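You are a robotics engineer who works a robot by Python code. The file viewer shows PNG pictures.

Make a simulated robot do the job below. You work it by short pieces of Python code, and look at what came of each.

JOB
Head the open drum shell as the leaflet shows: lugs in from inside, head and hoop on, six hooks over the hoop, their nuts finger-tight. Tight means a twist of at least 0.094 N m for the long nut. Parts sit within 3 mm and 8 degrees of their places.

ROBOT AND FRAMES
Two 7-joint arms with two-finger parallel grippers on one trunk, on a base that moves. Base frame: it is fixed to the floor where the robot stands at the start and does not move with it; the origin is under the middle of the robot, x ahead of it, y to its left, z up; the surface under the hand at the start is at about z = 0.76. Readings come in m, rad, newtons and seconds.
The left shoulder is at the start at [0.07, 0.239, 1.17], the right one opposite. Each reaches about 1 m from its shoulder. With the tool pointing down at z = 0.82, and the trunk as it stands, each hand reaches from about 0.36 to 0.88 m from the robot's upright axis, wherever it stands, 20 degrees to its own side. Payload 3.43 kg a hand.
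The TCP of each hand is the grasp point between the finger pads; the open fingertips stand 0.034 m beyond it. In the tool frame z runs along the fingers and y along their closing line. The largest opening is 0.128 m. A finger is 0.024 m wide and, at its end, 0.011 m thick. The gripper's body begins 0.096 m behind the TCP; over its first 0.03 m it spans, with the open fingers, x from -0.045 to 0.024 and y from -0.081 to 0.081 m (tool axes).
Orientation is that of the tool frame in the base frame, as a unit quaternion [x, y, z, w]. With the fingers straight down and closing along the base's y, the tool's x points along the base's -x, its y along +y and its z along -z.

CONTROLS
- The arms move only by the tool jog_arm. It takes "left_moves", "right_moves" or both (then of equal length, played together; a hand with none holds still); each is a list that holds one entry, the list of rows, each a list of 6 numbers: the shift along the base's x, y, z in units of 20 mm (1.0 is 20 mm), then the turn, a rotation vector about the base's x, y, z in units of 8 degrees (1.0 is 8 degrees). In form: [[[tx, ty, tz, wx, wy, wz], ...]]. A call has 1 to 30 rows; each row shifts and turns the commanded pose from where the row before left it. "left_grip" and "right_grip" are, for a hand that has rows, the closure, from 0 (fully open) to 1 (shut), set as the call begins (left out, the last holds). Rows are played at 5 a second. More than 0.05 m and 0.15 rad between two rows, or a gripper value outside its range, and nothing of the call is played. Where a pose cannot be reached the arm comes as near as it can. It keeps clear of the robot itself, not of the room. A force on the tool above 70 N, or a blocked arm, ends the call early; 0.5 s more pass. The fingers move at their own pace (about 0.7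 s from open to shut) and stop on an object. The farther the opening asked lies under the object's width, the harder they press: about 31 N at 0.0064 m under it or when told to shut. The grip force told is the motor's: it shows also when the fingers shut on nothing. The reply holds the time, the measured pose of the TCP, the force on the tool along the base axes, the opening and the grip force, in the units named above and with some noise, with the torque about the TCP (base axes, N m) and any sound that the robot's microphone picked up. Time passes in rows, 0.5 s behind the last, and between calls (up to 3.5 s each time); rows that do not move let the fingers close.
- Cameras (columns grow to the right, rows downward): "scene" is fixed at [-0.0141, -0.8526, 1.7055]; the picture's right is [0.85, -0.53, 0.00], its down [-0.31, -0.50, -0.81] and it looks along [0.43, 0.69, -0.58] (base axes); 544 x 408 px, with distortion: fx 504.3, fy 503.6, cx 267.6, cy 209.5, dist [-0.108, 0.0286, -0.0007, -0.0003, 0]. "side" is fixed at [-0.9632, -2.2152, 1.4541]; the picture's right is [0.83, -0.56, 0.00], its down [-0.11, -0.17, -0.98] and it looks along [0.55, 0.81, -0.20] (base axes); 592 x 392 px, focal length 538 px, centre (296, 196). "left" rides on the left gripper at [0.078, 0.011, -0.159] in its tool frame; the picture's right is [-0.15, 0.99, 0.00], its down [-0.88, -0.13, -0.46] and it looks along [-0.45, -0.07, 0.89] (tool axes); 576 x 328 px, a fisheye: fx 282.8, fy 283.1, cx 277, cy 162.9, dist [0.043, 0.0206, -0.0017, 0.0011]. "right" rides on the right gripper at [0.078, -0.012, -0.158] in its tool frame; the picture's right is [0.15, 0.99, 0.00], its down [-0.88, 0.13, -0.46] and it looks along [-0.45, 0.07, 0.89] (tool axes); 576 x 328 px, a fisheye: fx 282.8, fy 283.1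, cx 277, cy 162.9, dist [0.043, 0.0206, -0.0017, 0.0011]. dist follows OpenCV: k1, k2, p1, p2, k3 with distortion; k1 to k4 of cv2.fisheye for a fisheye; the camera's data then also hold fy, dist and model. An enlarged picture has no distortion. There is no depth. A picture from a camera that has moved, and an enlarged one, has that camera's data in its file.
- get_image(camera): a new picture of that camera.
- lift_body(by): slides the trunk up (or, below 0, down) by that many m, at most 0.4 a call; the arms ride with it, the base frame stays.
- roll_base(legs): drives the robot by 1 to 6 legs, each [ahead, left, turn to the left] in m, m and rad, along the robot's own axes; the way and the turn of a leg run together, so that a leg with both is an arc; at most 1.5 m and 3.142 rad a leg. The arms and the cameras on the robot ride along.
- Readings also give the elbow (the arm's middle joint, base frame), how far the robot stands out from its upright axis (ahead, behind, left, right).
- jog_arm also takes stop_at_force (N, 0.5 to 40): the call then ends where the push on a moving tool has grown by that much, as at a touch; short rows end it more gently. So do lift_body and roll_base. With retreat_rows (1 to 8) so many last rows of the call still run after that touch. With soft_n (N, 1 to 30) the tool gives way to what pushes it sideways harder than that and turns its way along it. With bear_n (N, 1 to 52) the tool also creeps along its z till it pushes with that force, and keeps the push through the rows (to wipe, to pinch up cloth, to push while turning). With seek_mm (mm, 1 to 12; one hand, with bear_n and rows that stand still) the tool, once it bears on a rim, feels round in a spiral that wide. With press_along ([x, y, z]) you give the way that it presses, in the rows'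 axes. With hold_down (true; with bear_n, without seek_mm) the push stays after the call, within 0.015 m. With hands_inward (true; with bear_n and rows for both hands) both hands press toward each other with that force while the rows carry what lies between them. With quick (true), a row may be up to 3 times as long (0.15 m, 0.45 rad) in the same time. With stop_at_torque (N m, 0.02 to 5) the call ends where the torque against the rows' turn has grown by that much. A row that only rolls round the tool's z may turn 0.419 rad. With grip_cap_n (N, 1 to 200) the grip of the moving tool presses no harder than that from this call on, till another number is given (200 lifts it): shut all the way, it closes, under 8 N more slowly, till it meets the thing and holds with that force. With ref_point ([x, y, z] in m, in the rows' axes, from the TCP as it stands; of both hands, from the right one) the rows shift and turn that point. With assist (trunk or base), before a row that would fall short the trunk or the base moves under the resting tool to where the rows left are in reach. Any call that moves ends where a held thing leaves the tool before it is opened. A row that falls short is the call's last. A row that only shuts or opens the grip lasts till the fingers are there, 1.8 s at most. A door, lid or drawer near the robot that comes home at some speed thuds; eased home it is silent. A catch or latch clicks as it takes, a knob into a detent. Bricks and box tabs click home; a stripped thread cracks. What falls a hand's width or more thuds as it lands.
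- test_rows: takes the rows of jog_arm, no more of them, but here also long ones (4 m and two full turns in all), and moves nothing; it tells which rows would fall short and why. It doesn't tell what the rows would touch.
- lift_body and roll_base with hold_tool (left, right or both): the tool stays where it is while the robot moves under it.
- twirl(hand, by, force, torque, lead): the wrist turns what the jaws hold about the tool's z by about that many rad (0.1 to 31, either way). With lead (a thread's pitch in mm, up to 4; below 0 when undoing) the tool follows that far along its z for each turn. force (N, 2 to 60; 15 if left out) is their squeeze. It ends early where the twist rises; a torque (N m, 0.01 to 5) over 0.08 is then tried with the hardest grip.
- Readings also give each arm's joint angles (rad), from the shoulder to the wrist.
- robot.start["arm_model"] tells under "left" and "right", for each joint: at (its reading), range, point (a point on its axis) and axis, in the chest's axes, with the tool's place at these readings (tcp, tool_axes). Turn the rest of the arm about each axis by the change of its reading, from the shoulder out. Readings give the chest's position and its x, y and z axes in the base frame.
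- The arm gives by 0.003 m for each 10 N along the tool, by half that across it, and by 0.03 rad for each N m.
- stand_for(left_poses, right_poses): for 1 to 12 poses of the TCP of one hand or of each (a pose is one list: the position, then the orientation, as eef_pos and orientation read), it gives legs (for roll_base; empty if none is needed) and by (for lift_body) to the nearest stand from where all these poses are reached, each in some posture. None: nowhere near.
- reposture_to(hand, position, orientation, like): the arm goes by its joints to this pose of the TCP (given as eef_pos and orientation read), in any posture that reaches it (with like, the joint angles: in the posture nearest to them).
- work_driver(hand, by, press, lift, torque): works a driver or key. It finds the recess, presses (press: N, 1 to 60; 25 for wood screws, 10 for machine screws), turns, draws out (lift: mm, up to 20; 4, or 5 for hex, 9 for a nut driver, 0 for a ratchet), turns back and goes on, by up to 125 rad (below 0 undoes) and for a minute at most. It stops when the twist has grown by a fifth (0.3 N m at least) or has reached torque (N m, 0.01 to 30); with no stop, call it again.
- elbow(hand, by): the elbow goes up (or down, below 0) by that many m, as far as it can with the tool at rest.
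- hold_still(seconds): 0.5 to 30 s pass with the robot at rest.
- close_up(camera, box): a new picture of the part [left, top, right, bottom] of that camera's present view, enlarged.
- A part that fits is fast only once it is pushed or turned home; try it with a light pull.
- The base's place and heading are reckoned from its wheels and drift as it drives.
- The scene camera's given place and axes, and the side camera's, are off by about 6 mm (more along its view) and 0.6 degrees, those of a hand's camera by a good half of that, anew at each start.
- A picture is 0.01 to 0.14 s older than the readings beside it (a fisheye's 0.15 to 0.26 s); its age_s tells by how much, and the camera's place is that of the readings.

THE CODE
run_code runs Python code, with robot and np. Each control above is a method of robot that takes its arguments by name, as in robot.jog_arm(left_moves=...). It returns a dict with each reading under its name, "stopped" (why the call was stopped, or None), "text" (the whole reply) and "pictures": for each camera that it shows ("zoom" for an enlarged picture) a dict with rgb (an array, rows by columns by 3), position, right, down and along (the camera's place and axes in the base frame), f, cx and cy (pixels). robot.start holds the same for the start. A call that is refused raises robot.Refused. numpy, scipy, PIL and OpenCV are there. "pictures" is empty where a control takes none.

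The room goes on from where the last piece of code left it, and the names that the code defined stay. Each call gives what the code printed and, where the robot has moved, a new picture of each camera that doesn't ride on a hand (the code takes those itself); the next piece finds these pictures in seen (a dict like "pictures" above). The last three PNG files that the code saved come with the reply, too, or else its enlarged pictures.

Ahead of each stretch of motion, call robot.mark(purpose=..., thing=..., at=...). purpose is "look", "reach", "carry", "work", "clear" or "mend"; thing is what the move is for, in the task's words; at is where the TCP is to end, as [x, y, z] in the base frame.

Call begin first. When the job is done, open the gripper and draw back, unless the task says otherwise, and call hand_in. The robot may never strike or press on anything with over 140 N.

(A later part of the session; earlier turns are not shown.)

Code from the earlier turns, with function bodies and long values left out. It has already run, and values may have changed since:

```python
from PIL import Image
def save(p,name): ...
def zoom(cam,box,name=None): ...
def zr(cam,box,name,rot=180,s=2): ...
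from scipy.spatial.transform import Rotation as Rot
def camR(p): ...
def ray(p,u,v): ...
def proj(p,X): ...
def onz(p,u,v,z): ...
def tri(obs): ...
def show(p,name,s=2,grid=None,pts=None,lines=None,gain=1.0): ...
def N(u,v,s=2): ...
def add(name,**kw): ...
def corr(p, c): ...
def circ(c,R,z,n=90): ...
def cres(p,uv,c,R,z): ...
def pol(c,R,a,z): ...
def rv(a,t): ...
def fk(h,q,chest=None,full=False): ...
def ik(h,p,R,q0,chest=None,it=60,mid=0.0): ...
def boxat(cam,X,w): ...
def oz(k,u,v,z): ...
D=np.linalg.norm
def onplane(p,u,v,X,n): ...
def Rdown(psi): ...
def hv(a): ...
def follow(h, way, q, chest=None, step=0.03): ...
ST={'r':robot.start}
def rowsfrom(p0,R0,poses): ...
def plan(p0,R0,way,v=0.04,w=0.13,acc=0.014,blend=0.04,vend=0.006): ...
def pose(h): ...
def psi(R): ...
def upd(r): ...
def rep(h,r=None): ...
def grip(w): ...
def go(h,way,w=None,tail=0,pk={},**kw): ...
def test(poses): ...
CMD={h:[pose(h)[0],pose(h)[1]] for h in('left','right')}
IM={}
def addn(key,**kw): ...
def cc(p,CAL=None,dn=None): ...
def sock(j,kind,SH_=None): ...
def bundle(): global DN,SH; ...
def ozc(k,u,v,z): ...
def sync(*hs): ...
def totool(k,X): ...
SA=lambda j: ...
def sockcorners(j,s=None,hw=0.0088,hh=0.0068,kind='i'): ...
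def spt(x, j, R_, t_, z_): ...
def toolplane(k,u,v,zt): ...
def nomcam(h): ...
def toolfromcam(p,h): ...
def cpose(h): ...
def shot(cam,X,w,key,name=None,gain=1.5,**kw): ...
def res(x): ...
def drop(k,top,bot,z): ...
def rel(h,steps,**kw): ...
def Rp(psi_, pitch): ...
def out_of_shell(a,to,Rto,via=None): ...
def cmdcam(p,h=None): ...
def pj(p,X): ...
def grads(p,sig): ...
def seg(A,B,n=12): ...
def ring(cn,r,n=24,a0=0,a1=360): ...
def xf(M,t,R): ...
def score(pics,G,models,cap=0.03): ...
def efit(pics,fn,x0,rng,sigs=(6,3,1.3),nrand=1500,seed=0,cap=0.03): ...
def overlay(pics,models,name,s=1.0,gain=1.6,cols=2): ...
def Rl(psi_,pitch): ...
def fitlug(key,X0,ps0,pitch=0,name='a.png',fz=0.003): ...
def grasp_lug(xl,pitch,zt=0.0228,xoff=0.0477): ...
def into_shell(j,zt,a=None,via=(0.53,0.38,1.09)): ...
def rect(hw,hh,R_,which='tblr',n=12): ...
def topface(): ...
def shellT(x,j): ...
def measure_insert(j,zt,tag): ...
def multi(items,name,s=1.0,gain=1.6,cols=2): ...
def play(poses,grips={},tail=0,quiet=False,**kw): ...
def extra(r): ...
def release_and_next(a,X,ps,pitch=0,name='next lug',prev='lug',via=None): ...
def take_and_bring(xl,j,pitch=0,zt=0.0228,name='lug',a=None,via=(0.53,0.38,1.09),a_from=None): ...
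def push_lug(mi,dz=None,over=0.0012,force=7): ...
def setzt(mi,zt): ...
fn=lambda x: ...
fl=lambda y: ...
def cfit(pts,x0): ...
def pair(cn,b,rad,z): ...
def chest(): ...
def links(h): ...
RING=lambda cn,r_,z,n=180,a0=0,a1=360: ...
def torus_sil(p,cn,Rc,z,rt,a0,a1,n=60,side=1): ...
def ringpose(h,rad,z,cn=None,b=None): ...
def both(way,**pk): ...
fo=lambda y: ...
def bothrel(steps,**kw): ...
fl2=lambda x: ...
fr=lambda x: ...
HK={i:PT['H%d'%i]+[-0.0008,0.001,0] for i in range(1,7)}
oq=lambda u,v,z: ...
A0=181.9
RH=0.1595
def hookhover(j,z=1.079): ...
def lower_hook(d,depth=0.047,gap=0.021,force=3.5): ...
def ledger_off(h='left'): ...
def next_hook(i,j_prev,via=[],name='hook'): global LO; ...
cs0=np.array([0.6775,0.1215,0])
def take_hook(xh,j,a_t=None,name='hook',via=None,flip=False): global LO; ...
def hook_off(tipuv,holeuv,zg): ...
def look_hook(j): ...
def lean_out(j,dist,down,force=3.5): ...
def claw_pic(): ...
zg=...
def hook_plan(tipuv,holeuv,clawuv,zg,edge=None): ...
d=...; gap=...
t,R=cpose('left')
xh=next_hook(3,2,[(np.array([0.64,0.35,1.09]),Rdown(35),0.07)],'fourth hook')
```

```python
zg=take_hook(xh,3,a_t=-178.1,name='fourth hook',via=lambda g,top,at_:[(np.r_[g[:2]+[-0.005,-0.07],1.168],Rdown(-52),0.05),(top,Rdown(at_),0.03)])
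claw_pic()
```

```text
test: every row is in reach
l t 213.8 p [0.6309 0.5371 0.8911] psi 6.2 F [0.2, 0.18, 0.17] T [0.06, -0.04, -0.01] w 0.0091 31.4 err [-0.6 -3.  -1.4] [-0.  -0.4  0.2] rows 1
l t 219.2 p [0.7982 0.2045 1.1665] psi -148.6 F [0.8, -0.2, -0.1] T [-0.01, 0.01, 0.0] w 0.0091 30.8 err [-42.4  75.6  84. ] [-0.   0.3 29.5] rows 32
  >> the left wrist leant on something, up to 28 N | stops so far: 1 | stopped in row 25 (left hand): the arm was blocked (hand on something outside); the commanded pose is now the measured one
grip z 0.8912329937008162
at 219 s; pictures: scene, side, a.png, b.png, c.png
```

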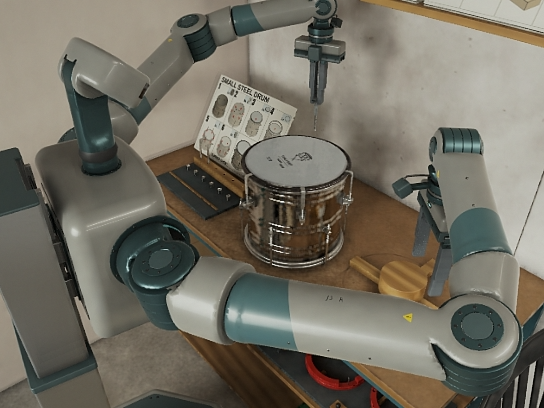

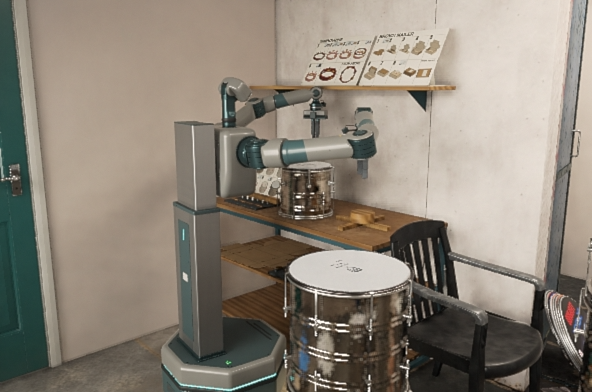

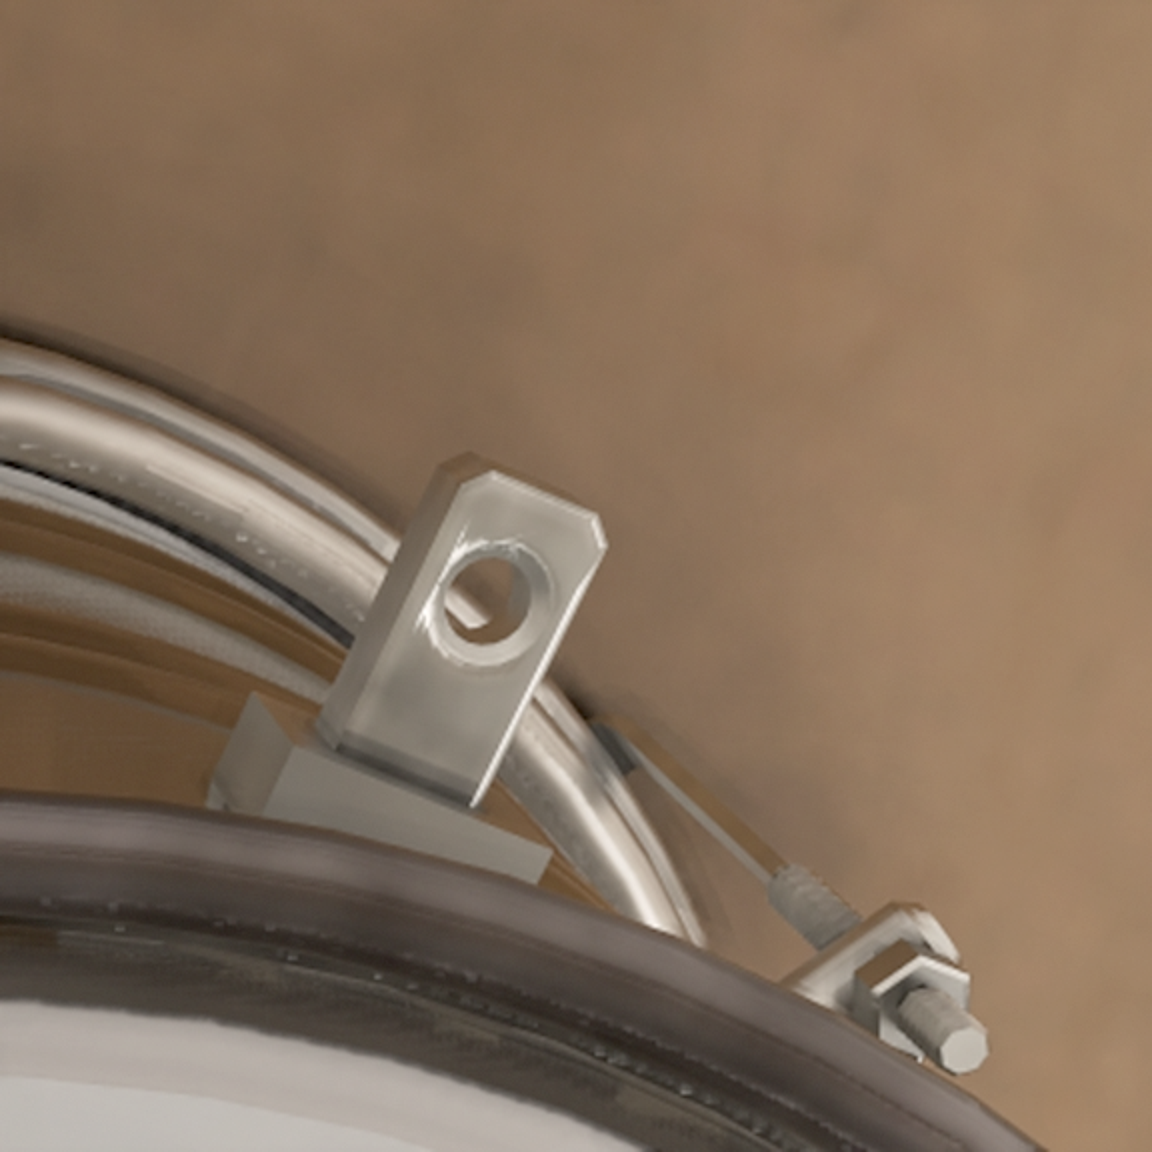

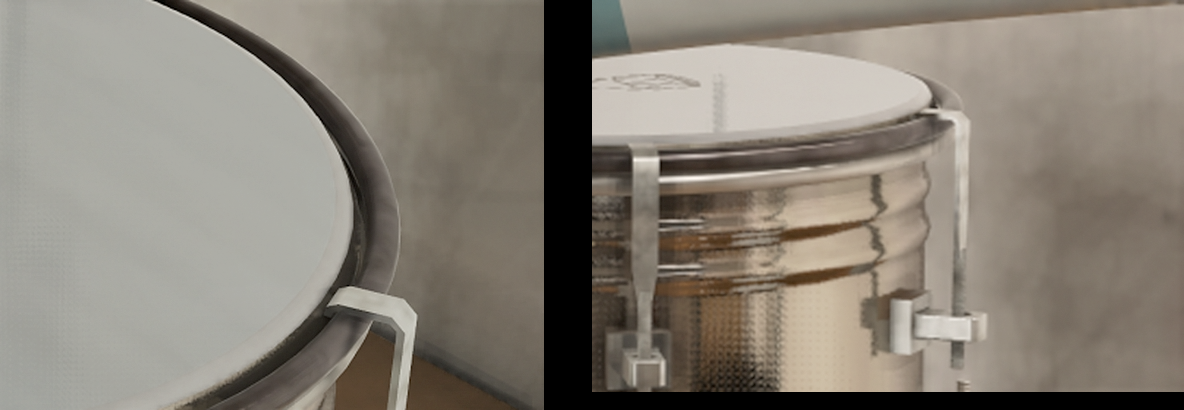

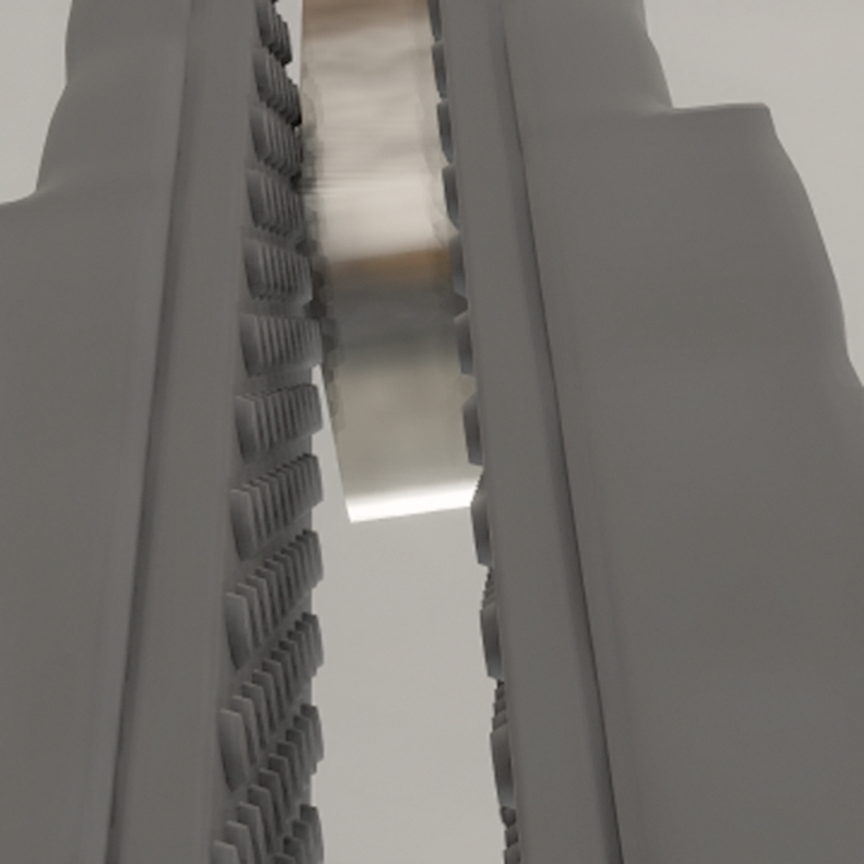

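```python
print(links('left').round(3),ST['r']['left_joint angles'])
IM['sh1']=dict(zoom('side',[240,20,470,140]),cam='side');show(IM['sh1'],'a.png',gain=1.2)
IM['sh2']=dict(zoom('scene',[280,0,544,130]),cam='scene');show(IM['sh2'],'b.png',gain=1.2)
```

```text
[[0.151 0.101 1.17 ]
 [0.151 0.177 1.17 ]
 [0.254 0.24  1.216]
 [0.508 0.36  1.324]
 [0.611 0.328 1.357]
 [0.797 0.202 1.405]
 [0.796 0.203 1.35 ]] [1.99, 0.515, -1.721, 1.105, 1.873, -1.787, -1.998]
at 219 s; pictures: a.png, b.png
```

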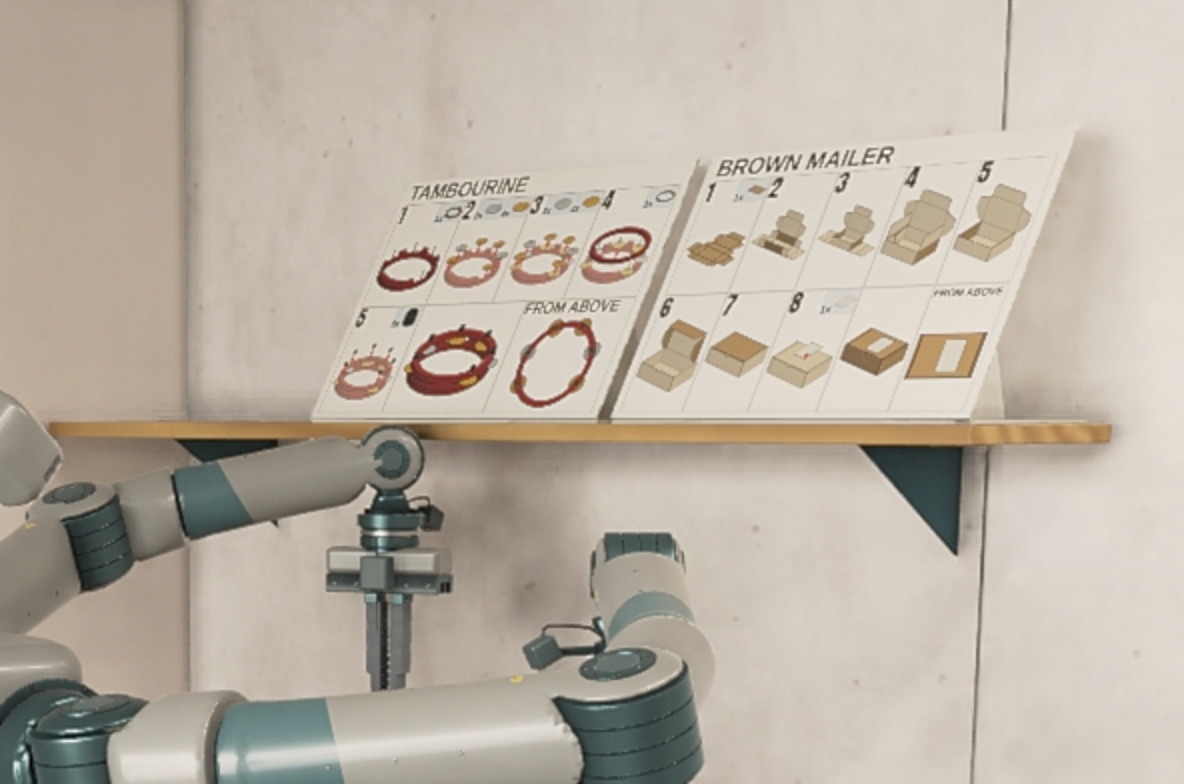

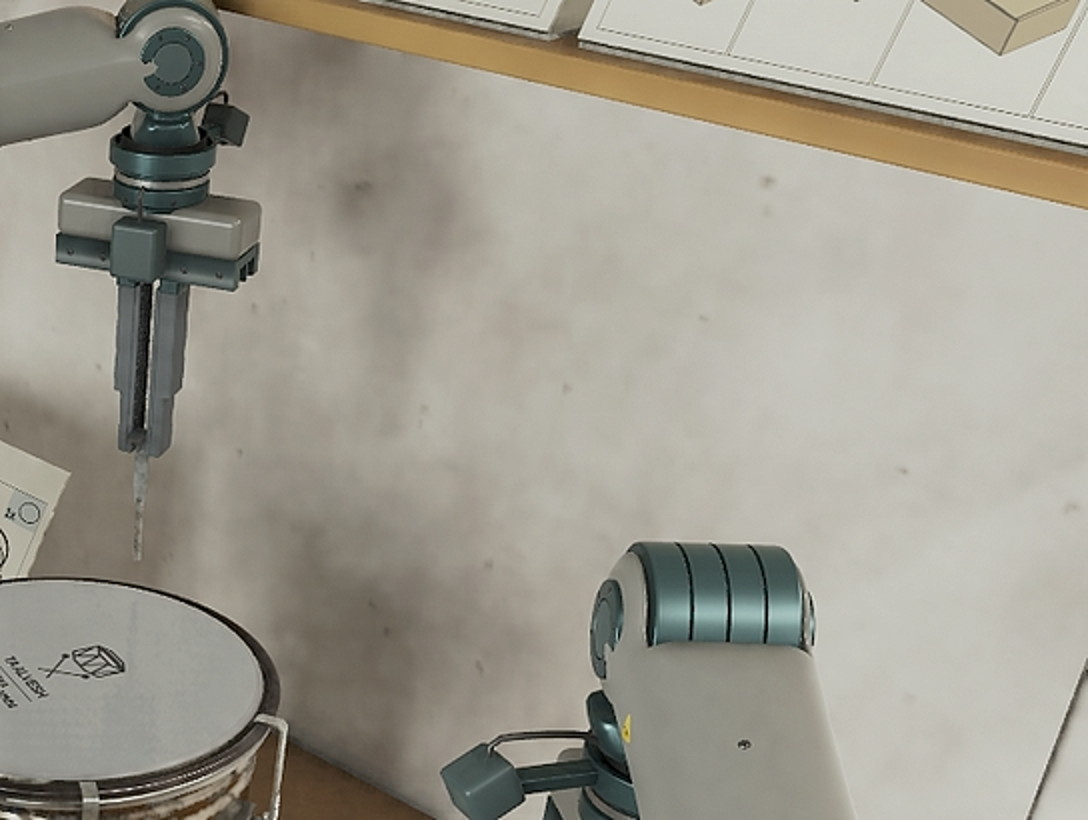

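```python
q1,q2=cc(IM['sh1']),cc(IM['sh2'])
print(tri([(q1,)+N(614,417),(q2,)+N(580,42)]))
for z in(1.41,1.42,1.43): print(z,onz(q2,*N(250,15),z),onz(q2,*N(1087,208),z),proj(q1,[onz(q2,*N(250,15),z),onz(q2,*N(1087,208),z)])*2)
print(onplane(q1,*N(600,440),np.array([0.85,0,0]),hv(7)),onplane(q1,*N(600,422),np.array([0.85,0,0]),hv(7)))
print('leaflet top right',tri([(q2,)+N(70,473),(cc(IM['side_shell']),)+N(570,22)]))
sync('left');LO=np.zeros(3)
p0,R0=CMD['left'];a=A0+180
end=np.r_[(cs0+hv(a)*(RH+0.004))[:2],1.081]
way=[(p0+[-0.012,0.004,0],R0,0.006),(np.array([0.778,0.272,1.165]),Rdown(-150),0.015),(np.array([0.788,0.278,1.10]),Rdown(-155),0.02),(np.r_[(cs0+hv(30)*0.197)[:2],1.095],Rdown(-168),0.04),(np.r_[(cs0+hv(6)*0.18)[:2],1.088],Rdown(-178.1),0.012),(end,Rdown(-178.1))]
ps=plan(p0,R0,way,v=0.025);test({'left':ps})
for p_,R_ in ps: print(p_.round(3),round(D((p_-cs0)[:2]),3),round((p_-[0.835,0.2,0])@hv(7),3))
```

```text
(array([ 0.8915, -0.0535,  1.4449]), [0.0017, 0.0017])
1.41 [0.8833 0.2224 1.41  ] [ 0.9614 -0.3207  1.41  ] [[438.9388 450.6208]
 [854.8658 454.8782]]
1.42 [0.8528 0.1858 1.42  ] [ 0.9282 -0.3388  1.42  ] [[436.7998 441.7055]
 [843.6842 444.5356]]
1.43 [0.8223 0.1493 1.43  ] [ 0.8951 -0.3568  1.43  ] [[434.5895 432.4927]
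 [832.1949 433.9084]]
[ 0.859  -0.0732  1.4237] [ 0.8589 -0.0727  1.4412]
leaflet top right (array([0.8722, 0.3942, 1.0247]), [0.0003, 0.0003])
test: every row is in reach
[0.786 0.212 1.166] 0.141 -0.047
[0.783 0.235 1.166] 0.155 -0.048
[0.78  0.259 1.165] 0.171 -0.048
[0.78  0.273 1.149] 0.184 -0.045
[0.784 0.276 1.125] 0.187 -0.041
[0.792 0.273 1.103] 0.19 -0.034
[0.809 0.257 1.098] 0.189 -0.019
[0.826 0.24  1.097] 0.19 -0.004
[0.84  0.221 1.095] 0.19 0.008
[0.849 0.198 1.093] 0.188 0.014
[0.853 0.174 1.091] 0.183 0.015
[0.855 0.15  1.089] 0.18 0.014
[0.848 0.133 1.084] 0.171 0.005
[0.841 0.127 1.081] 0.164 -0.003
at 219 s; pictures: scene, side
```

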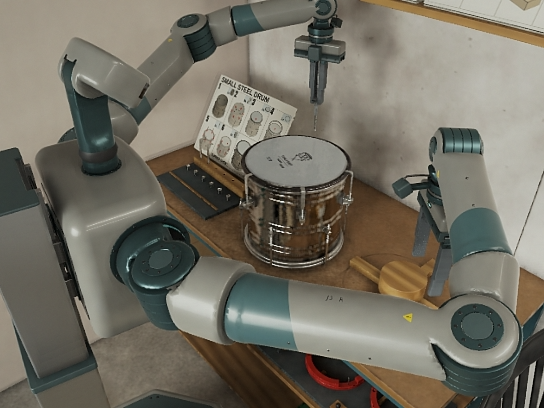

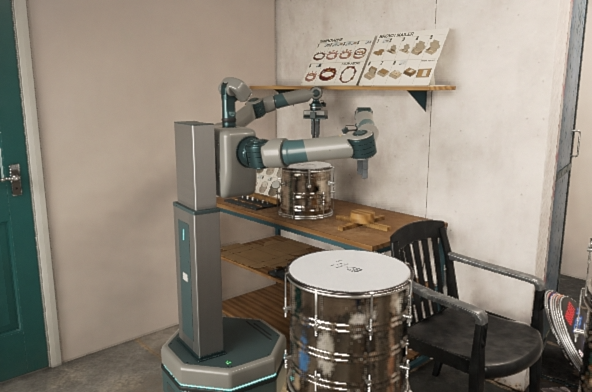

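```python
robot.mark(purpose='mend',thing='fourth hook',at=list(ps[5][0]))
play({'left':ps[:6]},quiet=True)
robot.mark(purpose='carry',thing='fourth hook',at=list(end))
play({'left':ps[6:]},tail=2);LO=ledger_off()
def hook_pics(j):
    Xh=cs0+hv(A0+60*j)*RH+[0,0,0.947]
    shot('left',Xh+[0,0,0.012],60,'k0');show(cc(IM['k0']),'a.png',gain=1.5);claw_pic()
hook_pics(3)
```

```text
l t 224.1 p [0.8419 0.1283 1.0809] psi -178.1 F [-0.48, -0.76, -0.2] T [0.04, 0.05, -0.05] w 0.0091 31.4 err [ 1.   1.4 -0.1] [ 0.  -0.2  0. ] rows 10
  >> stops so far: 1
at 224 s; pictures: scene, side, a.png, c.png
```

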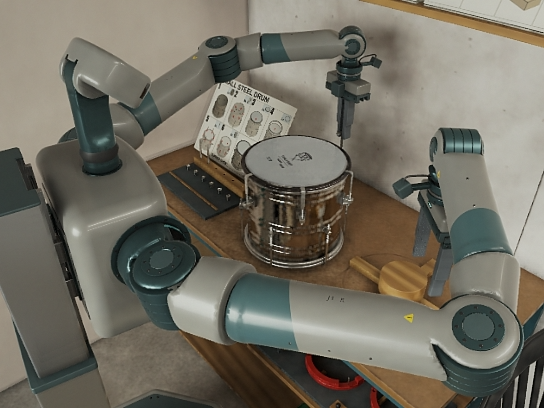

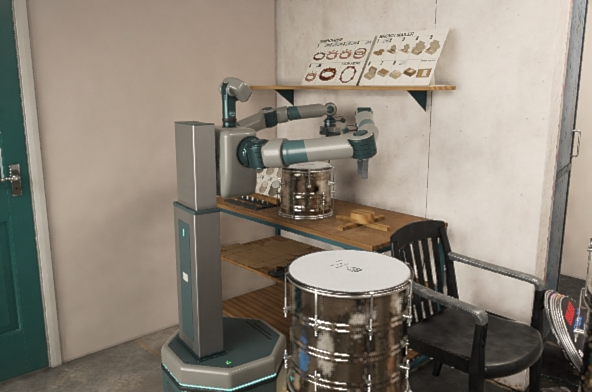

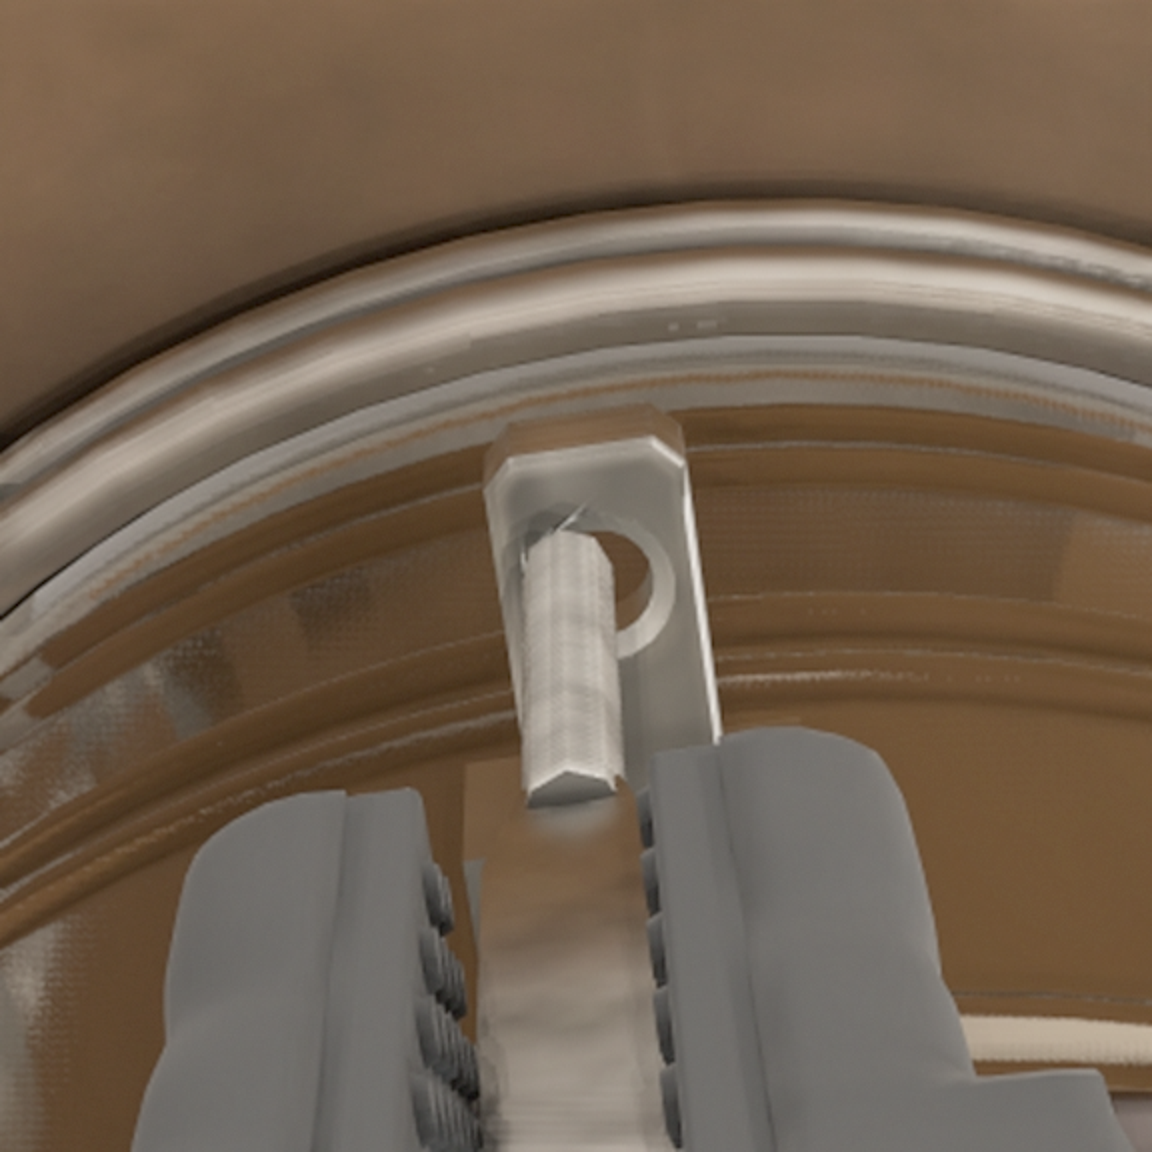

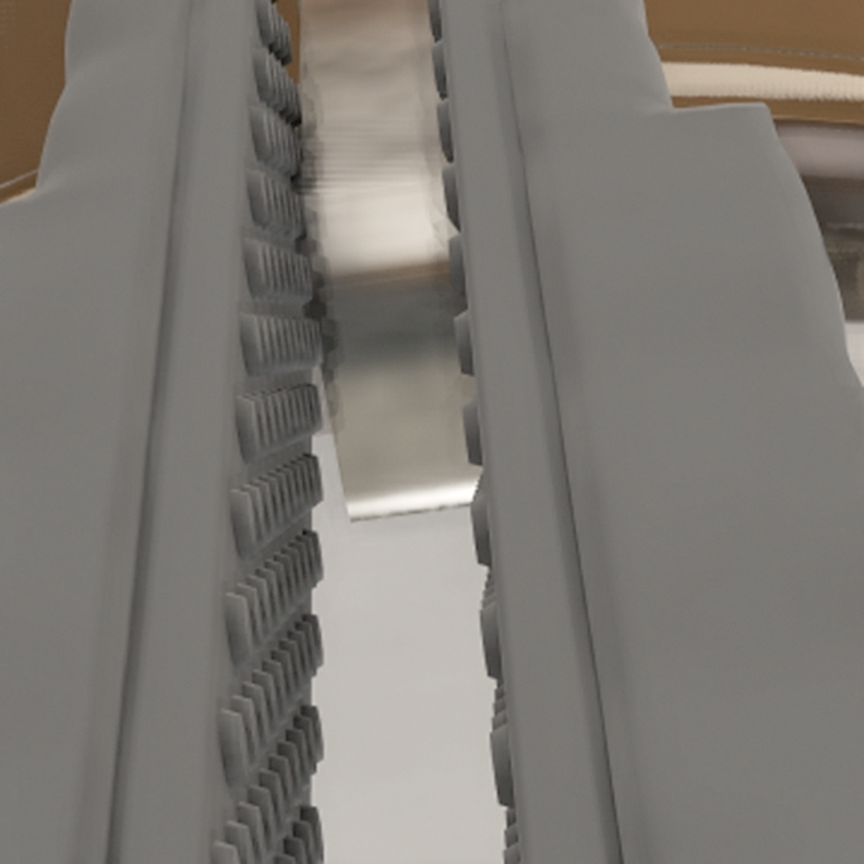

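```python
d,gap,sep=hook_plan((568,569),(599,585),(413,513),zg,[('head',(855,321),1.025),('hoop in',(840,228),1.0222),('hoop out',(820,121),1.0188)]);print(d,gap)
```

```text
tip [ -3.4215   0.6426 120.733 ] hole [ -8.9884   2.2286 135.4697]
claw end [-25.2199  -1.0065  19.133 ] separation 21.79844622972464
head R 136.92089555935925
hoop in R 143.0940212645555
hoop out R 150.10789653843932
[-0.0055 -0.0018  0.    ] 0.014736727229271884
at 224 s; pictures: none, as the robot has not moved
```

```python
def lower_hook2(j,d,gap,lean=0.0,force=3.5):
    a=A0+60*j;p0,R0=CMD['left'];depth=gap+0.0245
    Rr=rv(hv(a+90),lean/0.09);piv=p0+R0@[-0.0035,0,0.112];p1=piv+Rr@(p0-piv)+d;R1=Rr@R0
    zs_=[0.003,0.007,gap-0.003,gap,gap+0.003,gap+0.006]
    while zs_[-1]<depth-0.009: zs_.append(zs_[-1]+0.005)
    zs_+=[depth-0.004,depth-0.002,depth,depth];z0=pose('left')[0][2]
    robot.mark(purpose='carry',thing='hook',at=list(p1-[0,0,depth]))
    r=play({'left':[((p0+(p1-p0)*(0.7 if i==0 else 1))-[0,0,z],R1) for i,z in enumerate(zs_)]},stop_at_force=force)
    print('sank',z0-pose('left')[0][2],'expected z',1.0442+zg-0.8922)
    t,R=cpose('left');multi([shot('left',t+R@[-0.02,0,0.02],56,'k0')],'a.png',s=1.0)
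lower_hook2(3,d,gap,0.0012)
```

```text
l t 227.1 p [0.8395 0.1266 1.0438] psi -178.2 F [1.4, 0.0, 0.9] T [-0.02, -0.01, -0.01] w 0.0091 31.6 err [2.6 1.4 2.1] [-0.1 -0.2 -0.1] rows 12
  >> stops so far: 1 | stopped in row 12 (left hand): the force on the tool changed by as much as was asked; the commanded pose now lies on the row's line, as far along as the tool got
sank 0.03709999999999991 expected z 1.0432329937008165
at 227 s; pictures: scene, side, a.png
```

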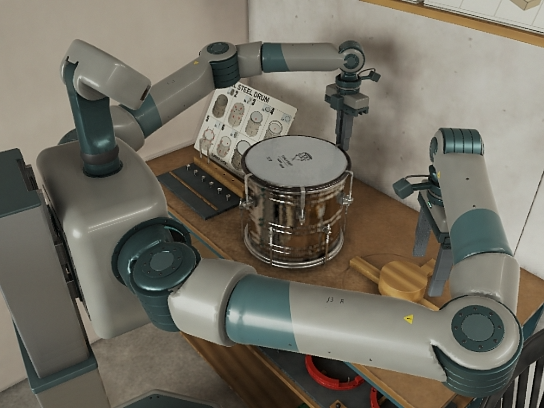

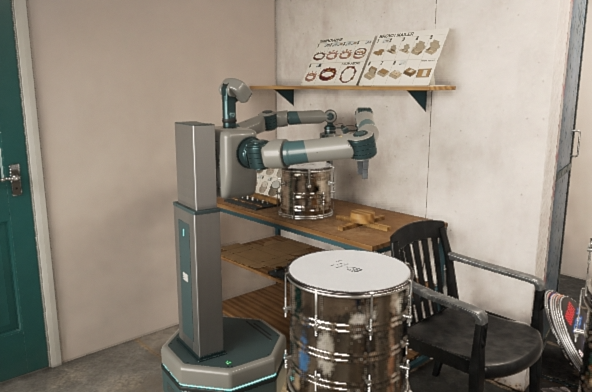

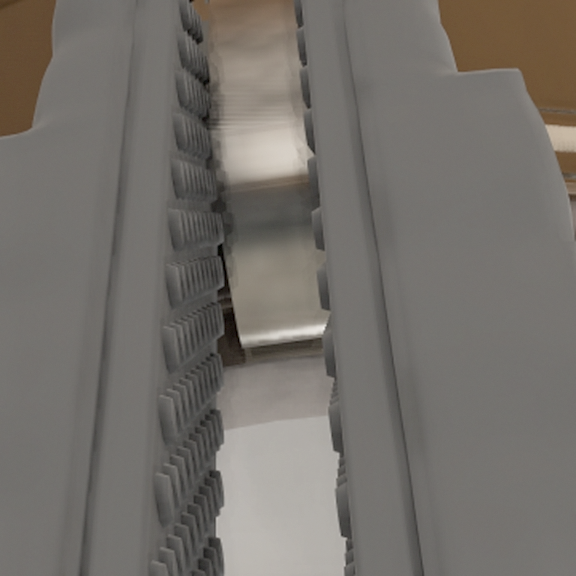

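```python
xh=next_hook(2,3,[(np.array([0.64,0.42,1.088]),Rdown(-55),0.07)],'fifth hook')
```

```text
test: every row is in reach
l t 235.4 p [0.6252 0.5879 0.9366] psi 6.9 F [0.61, -0.71, -0.51] T [0.0, -0.02, 0.03] w 0.0259 0.0 err [1.6 1.  0.2] [-0.3  0.6 -0.1] rows 31
  >> stops so far: 1
hook [0.6304 0.5881 8.308 ] 1.69 lean [4.8778 0.8626] LO [-0.0025 -0.0014  0.0003]
at 235 s; pictures: scene, side, a.png
```

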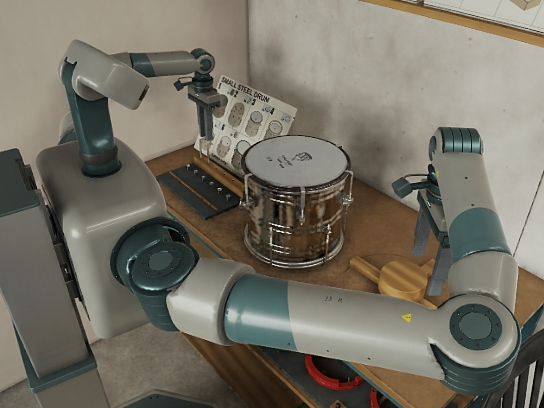

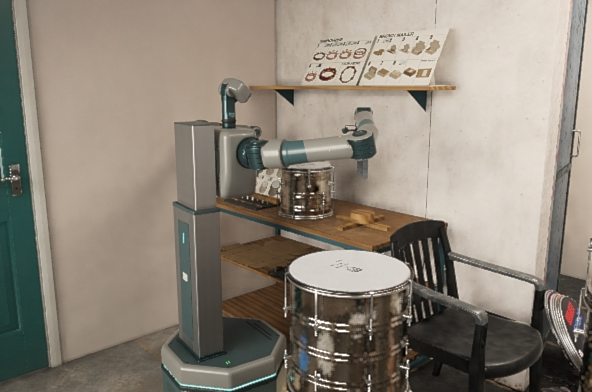

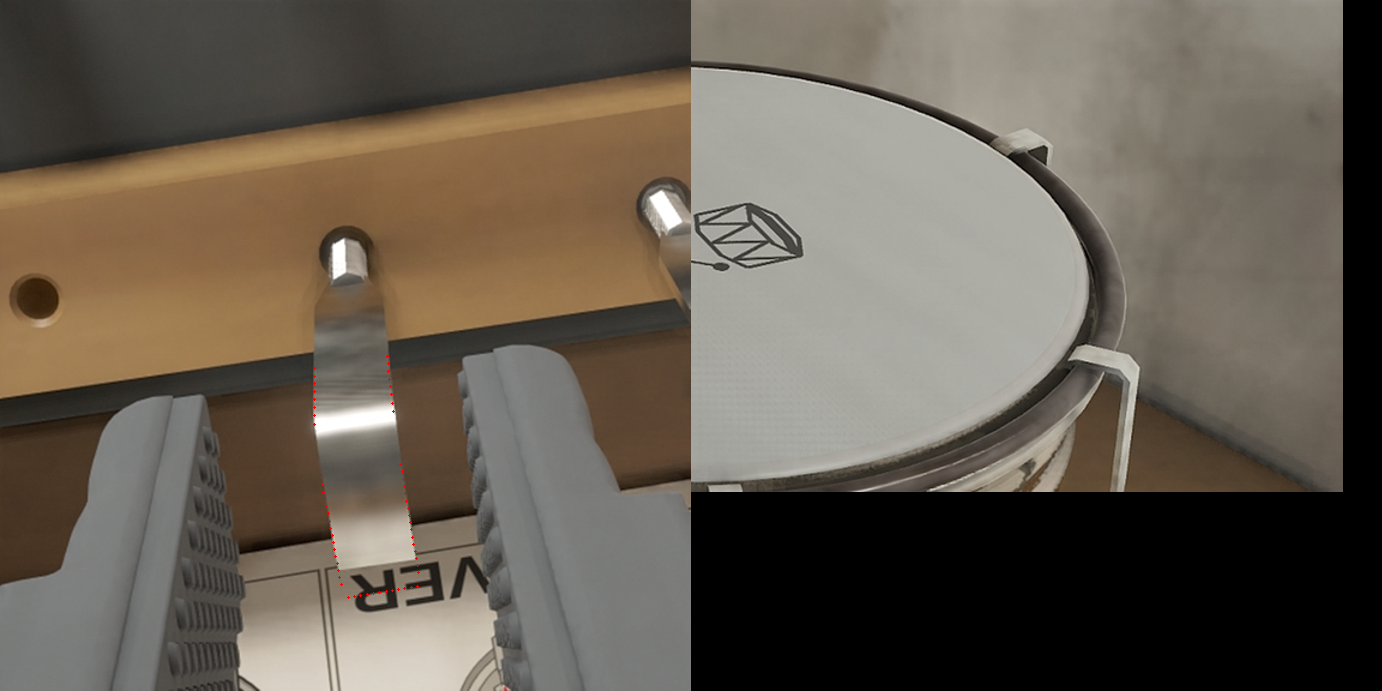

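```python
def resync(h):
    global LO
    (p1,R1),(p2,R2)=pose(h),cpose(h)
    CMD[h]=[(p1+p2)/2,Rot.from_matrix(np.array([R1,R2])).mean().as_matrix()];LO=np.zeros(3)
def claw_from(uv,ps_):
    IM['hov'].pop('cmd',None);q=cmdcam(IM['hov']);X=onz(q,(uv[0]+.5)/1.2-.5,(uv[1]+.5)/1.2-.5,0.8716)-hv(ps_)*0.0215;return np.r_[X[:2],ps_]
resync('left');xh=claw_from((377,564),8.0);print(xh,HK[2])
def take_hook_low(xh,j,a_t,name,via):
    global LO,zg
    g=np.r_[(np.r_[xh[:2],0]-hv(xh[2])*0.0032)[:2],0.891];Rg=Rp(xh[2],1.3);a=A0+60*j
    end=np.r_[(cs0+hv(a)*(RH+0.0025))[:2],1.081];up=g-Rg[:,2]*0.045
    ps=plan(g,Rg,[(up,Rg,0.012)]+via+[(end+hv(a)*0.02+[0,0,0.006],Rdown(a_t),0.012),(end,Rdown(a_t))])
    assert 'every row' in test({'left':[(g,Rg)]+ps+[(end-[0,0,0.045],Rdown(a_t))]})
    for p_,R_ in ps: assert D((p_-cs0)[:2])>0.159 and p_[2]<1.12
    robot.mark(purpose='reach',thing=name,at=list(g))
    go('left',[(g,Rg)],pk=dict(v=0.02,acc=0.01),quiet=True)
    r=play({'left':[(g,Rg)]},{'left':1.0});zg=(pose('left')[0][2]+cpose('left')[0][2])/2
    assert 0.007<r['left_gripper_width']<0.012
    robot.mark(purpose='carry',thing=name,at=list(end))
    play({'left':ps},tail=2);hook_pics(j);print('grip z',zg)
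take_hook_low(xh,4,-118.1,'fifth hook',[(np.array([0.635,0.48,1.09]),Rdown(-40),0.05)])
```

```text
[0.6282 0.5886 8.    ] [0.6268 0.5884 0.8022]
test: every row is in reach
l t 237.3 p [0.6242 0.5884 0.8914] psi 7.8 F [-0.25, 0.0, 0.23] T [0.02, 0.07, -0.01] w 0.0094 30.7 err [-0.8  0.2  0.4] [ 0.2 -0.3 -0.2] rows 1
  >> stops so far: 1
l t 242.9 p [0.7519 0.2636 1.081 ] psi -117.9 F [0.07, -0.09, -0.19] T [-0.01, 0.02, 0.02] w 0.0094 30.8 err [-1.9 -0.8  0. ] [-0.4 -0.1  0.2] rows 23
  >> stops so far: 1
grip z 0.8916314300603945
at 243 s; pictures: scene, side, a.png, c.png
```

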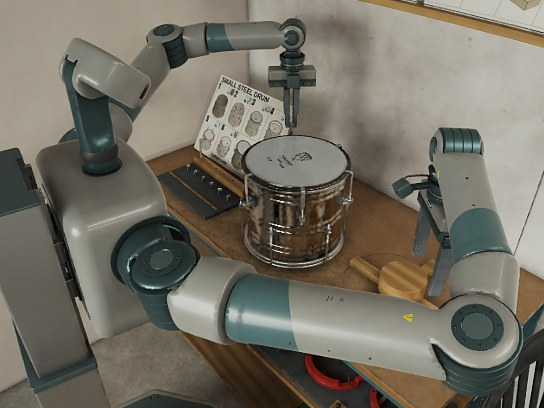

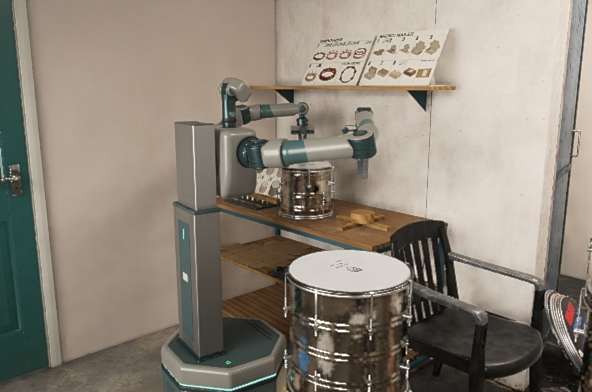

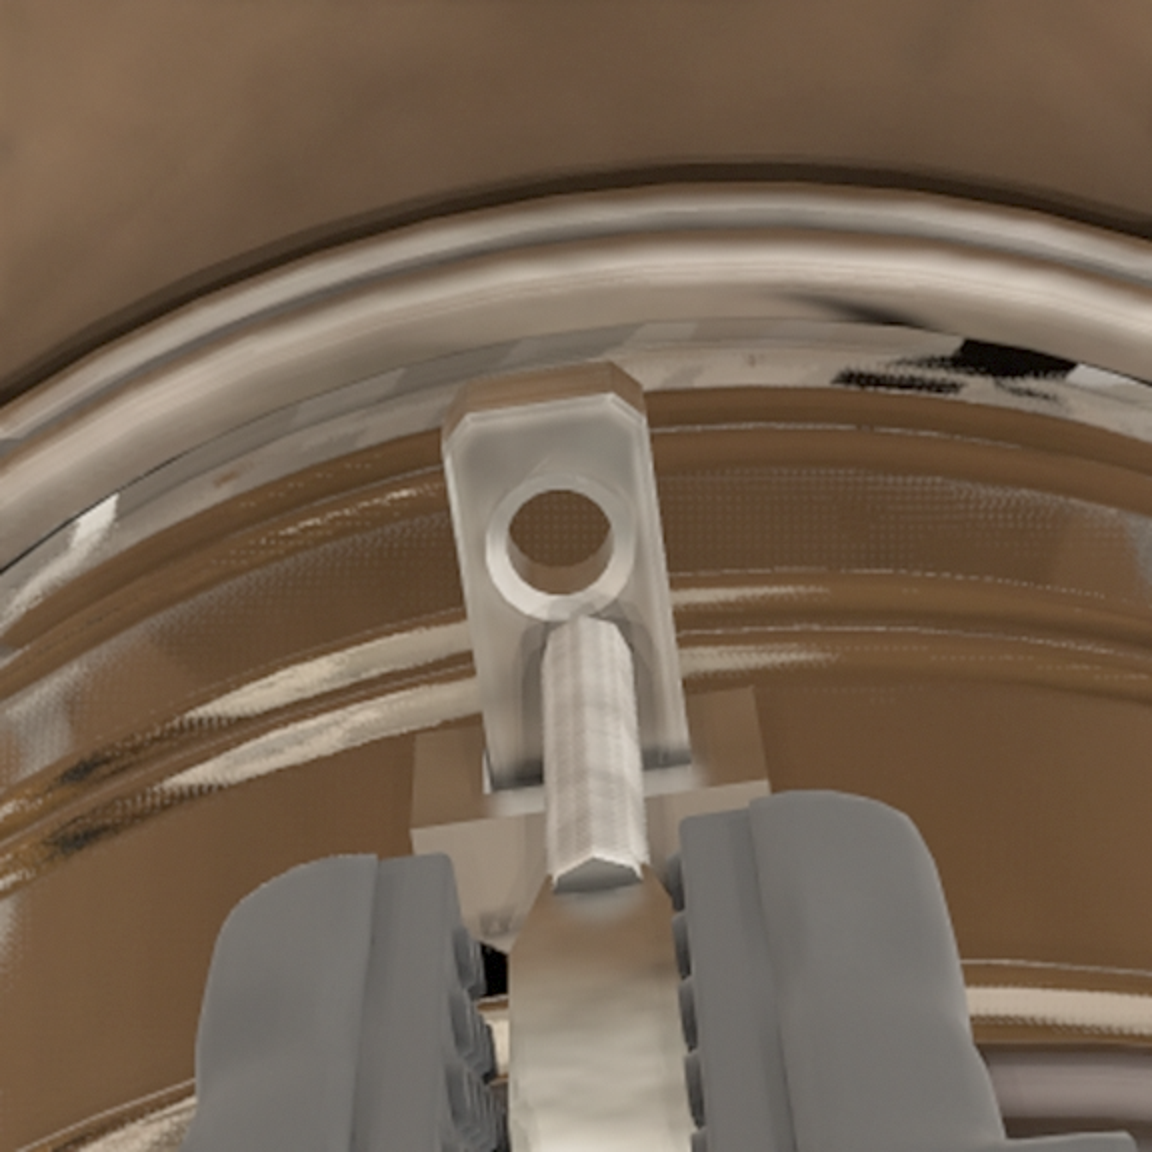

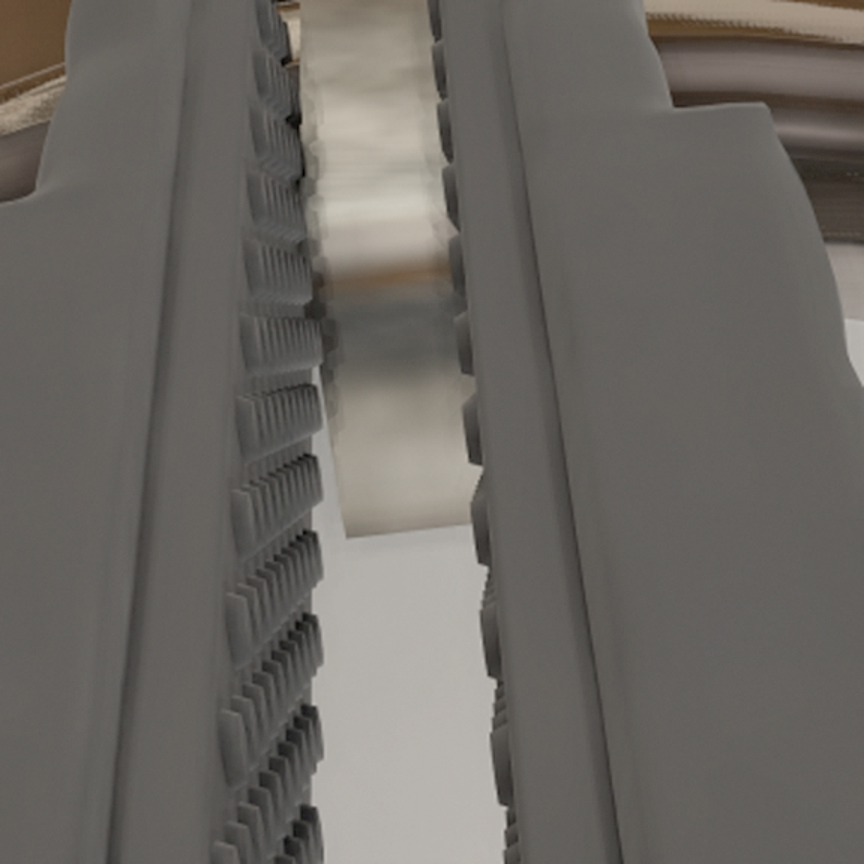

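```python
d,gap,sep=hook_plan((587,655),(561,547),(410,531),zg,[('head',(845,242),1.025),('hoop in',(830,152),1.0222),('hoop out',(820,40),1.0188)]);print(d,gap)
```

```text
tip [ -4.9323  -0.3299 121.1314] hole [ -1.1824  -1.4327 135.2286]
claw end [-26.7146  -1.3693  19.5314] separation 21.782319298519592
head R 136.54785751075326
hoop in R 142.33826275011015
hoop out R 149.62914762771078
[0.0008 0.0038 0.    ] 0.014097214982994988
at 243 s; pictures: none, as the robot has not moved
```

```python
lower_hook2(4,d,gap,0.0006)
Image.open('a.png').save('b.png')
assert abs(pose('left')[0][2]-(1.0442+zg-0.8922))<0.0022
resync('left')
xh=next_hook(1,4,[(np.array([0.63,0.47,1.088]),Rdown(-35),0.07)],'sixth hook')
```

```text
l t 245.5 p [0.7548 0.268  1.0434] psi -117.9 F [-1.4, -2.4, 0.3] T [-0.03, 0.04, 0.01] w 0.0094 31.3 err [-0.1 -0.9  1. ] [-0.5  0.1  0.2] rows 12
  >> stops so far: 1
sank 0.037599999999999856 expected z 1.0436314300603944
test: every row is in reach
l t 251.7 p [0.6203 0.6372 0.9356] psi 6.8 F [0.0, 0.2, 0.9] T [-0.01, -0.02, 0.0] w 0.026 0.1 err [ 0.3 -0.8 -0.4] [ 0.2  0.1 -0.2] rows 23
  >> stops so far: 1
hook [0.6227 0.6375 6.9142] 1.81 lean [ 1.9065 -0.8084] LO [-0.0007  0.0005  0.0006]
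at 252 s; pictures: scene, side, b.png, a.png
```

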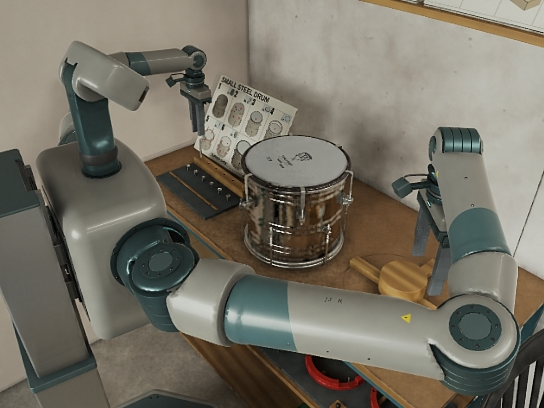

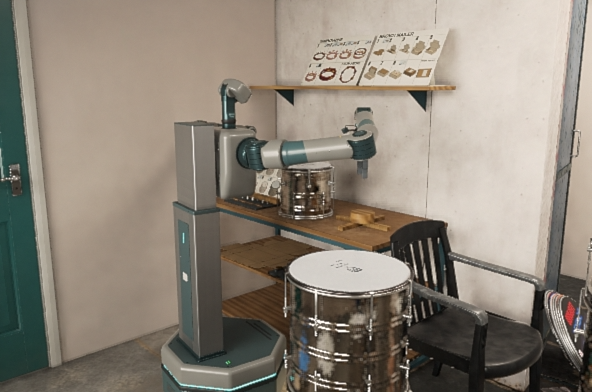

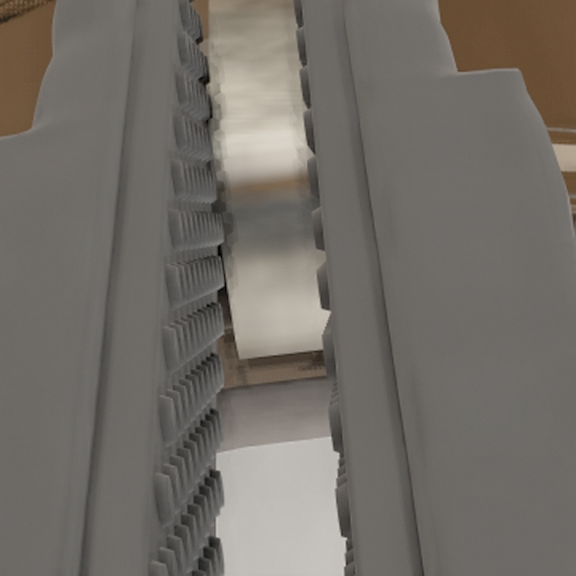

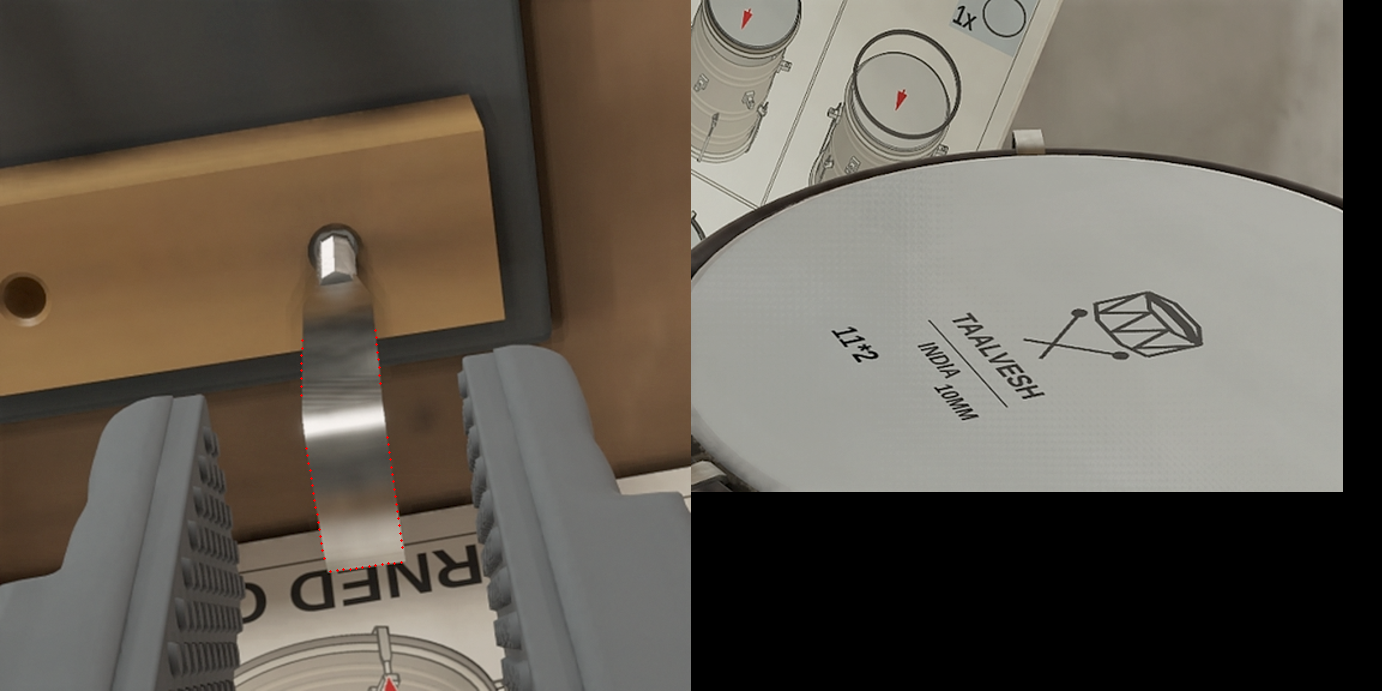

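```python
take_hook_low(xh,5,-58.1,'sixth hook',[(np.array([0.595,0.46,1.085]),Rdown(-25),0.07)])
```

```text
test: every row is in reach
l t 253.7 p [0.619  0.6371 0.8914] psi 6.7 F [0.36, 0.1, 0.08] T [0.01, 0.02, -0.01] w 0.0092 30.9 err [-0.5 -0.1  0.4] [ 0.3  0.1 -0.3] rows 1
  >> stops so far: 1
l t 258.1 p [0.5904 0.2599 1.0804] psi -58.2 F [0.37, -0.15, -0.26] T [0.01, -0.05, 0.02] w 0.0092 31.1 err [-1.5  0.9 -0.6] [ 0.3 -0.2 -0.1] rows 17
  >> stops so far: 1
grip z 0.8911365333805357
at 258 s; pictures: scene, side, a.png, c.png
```

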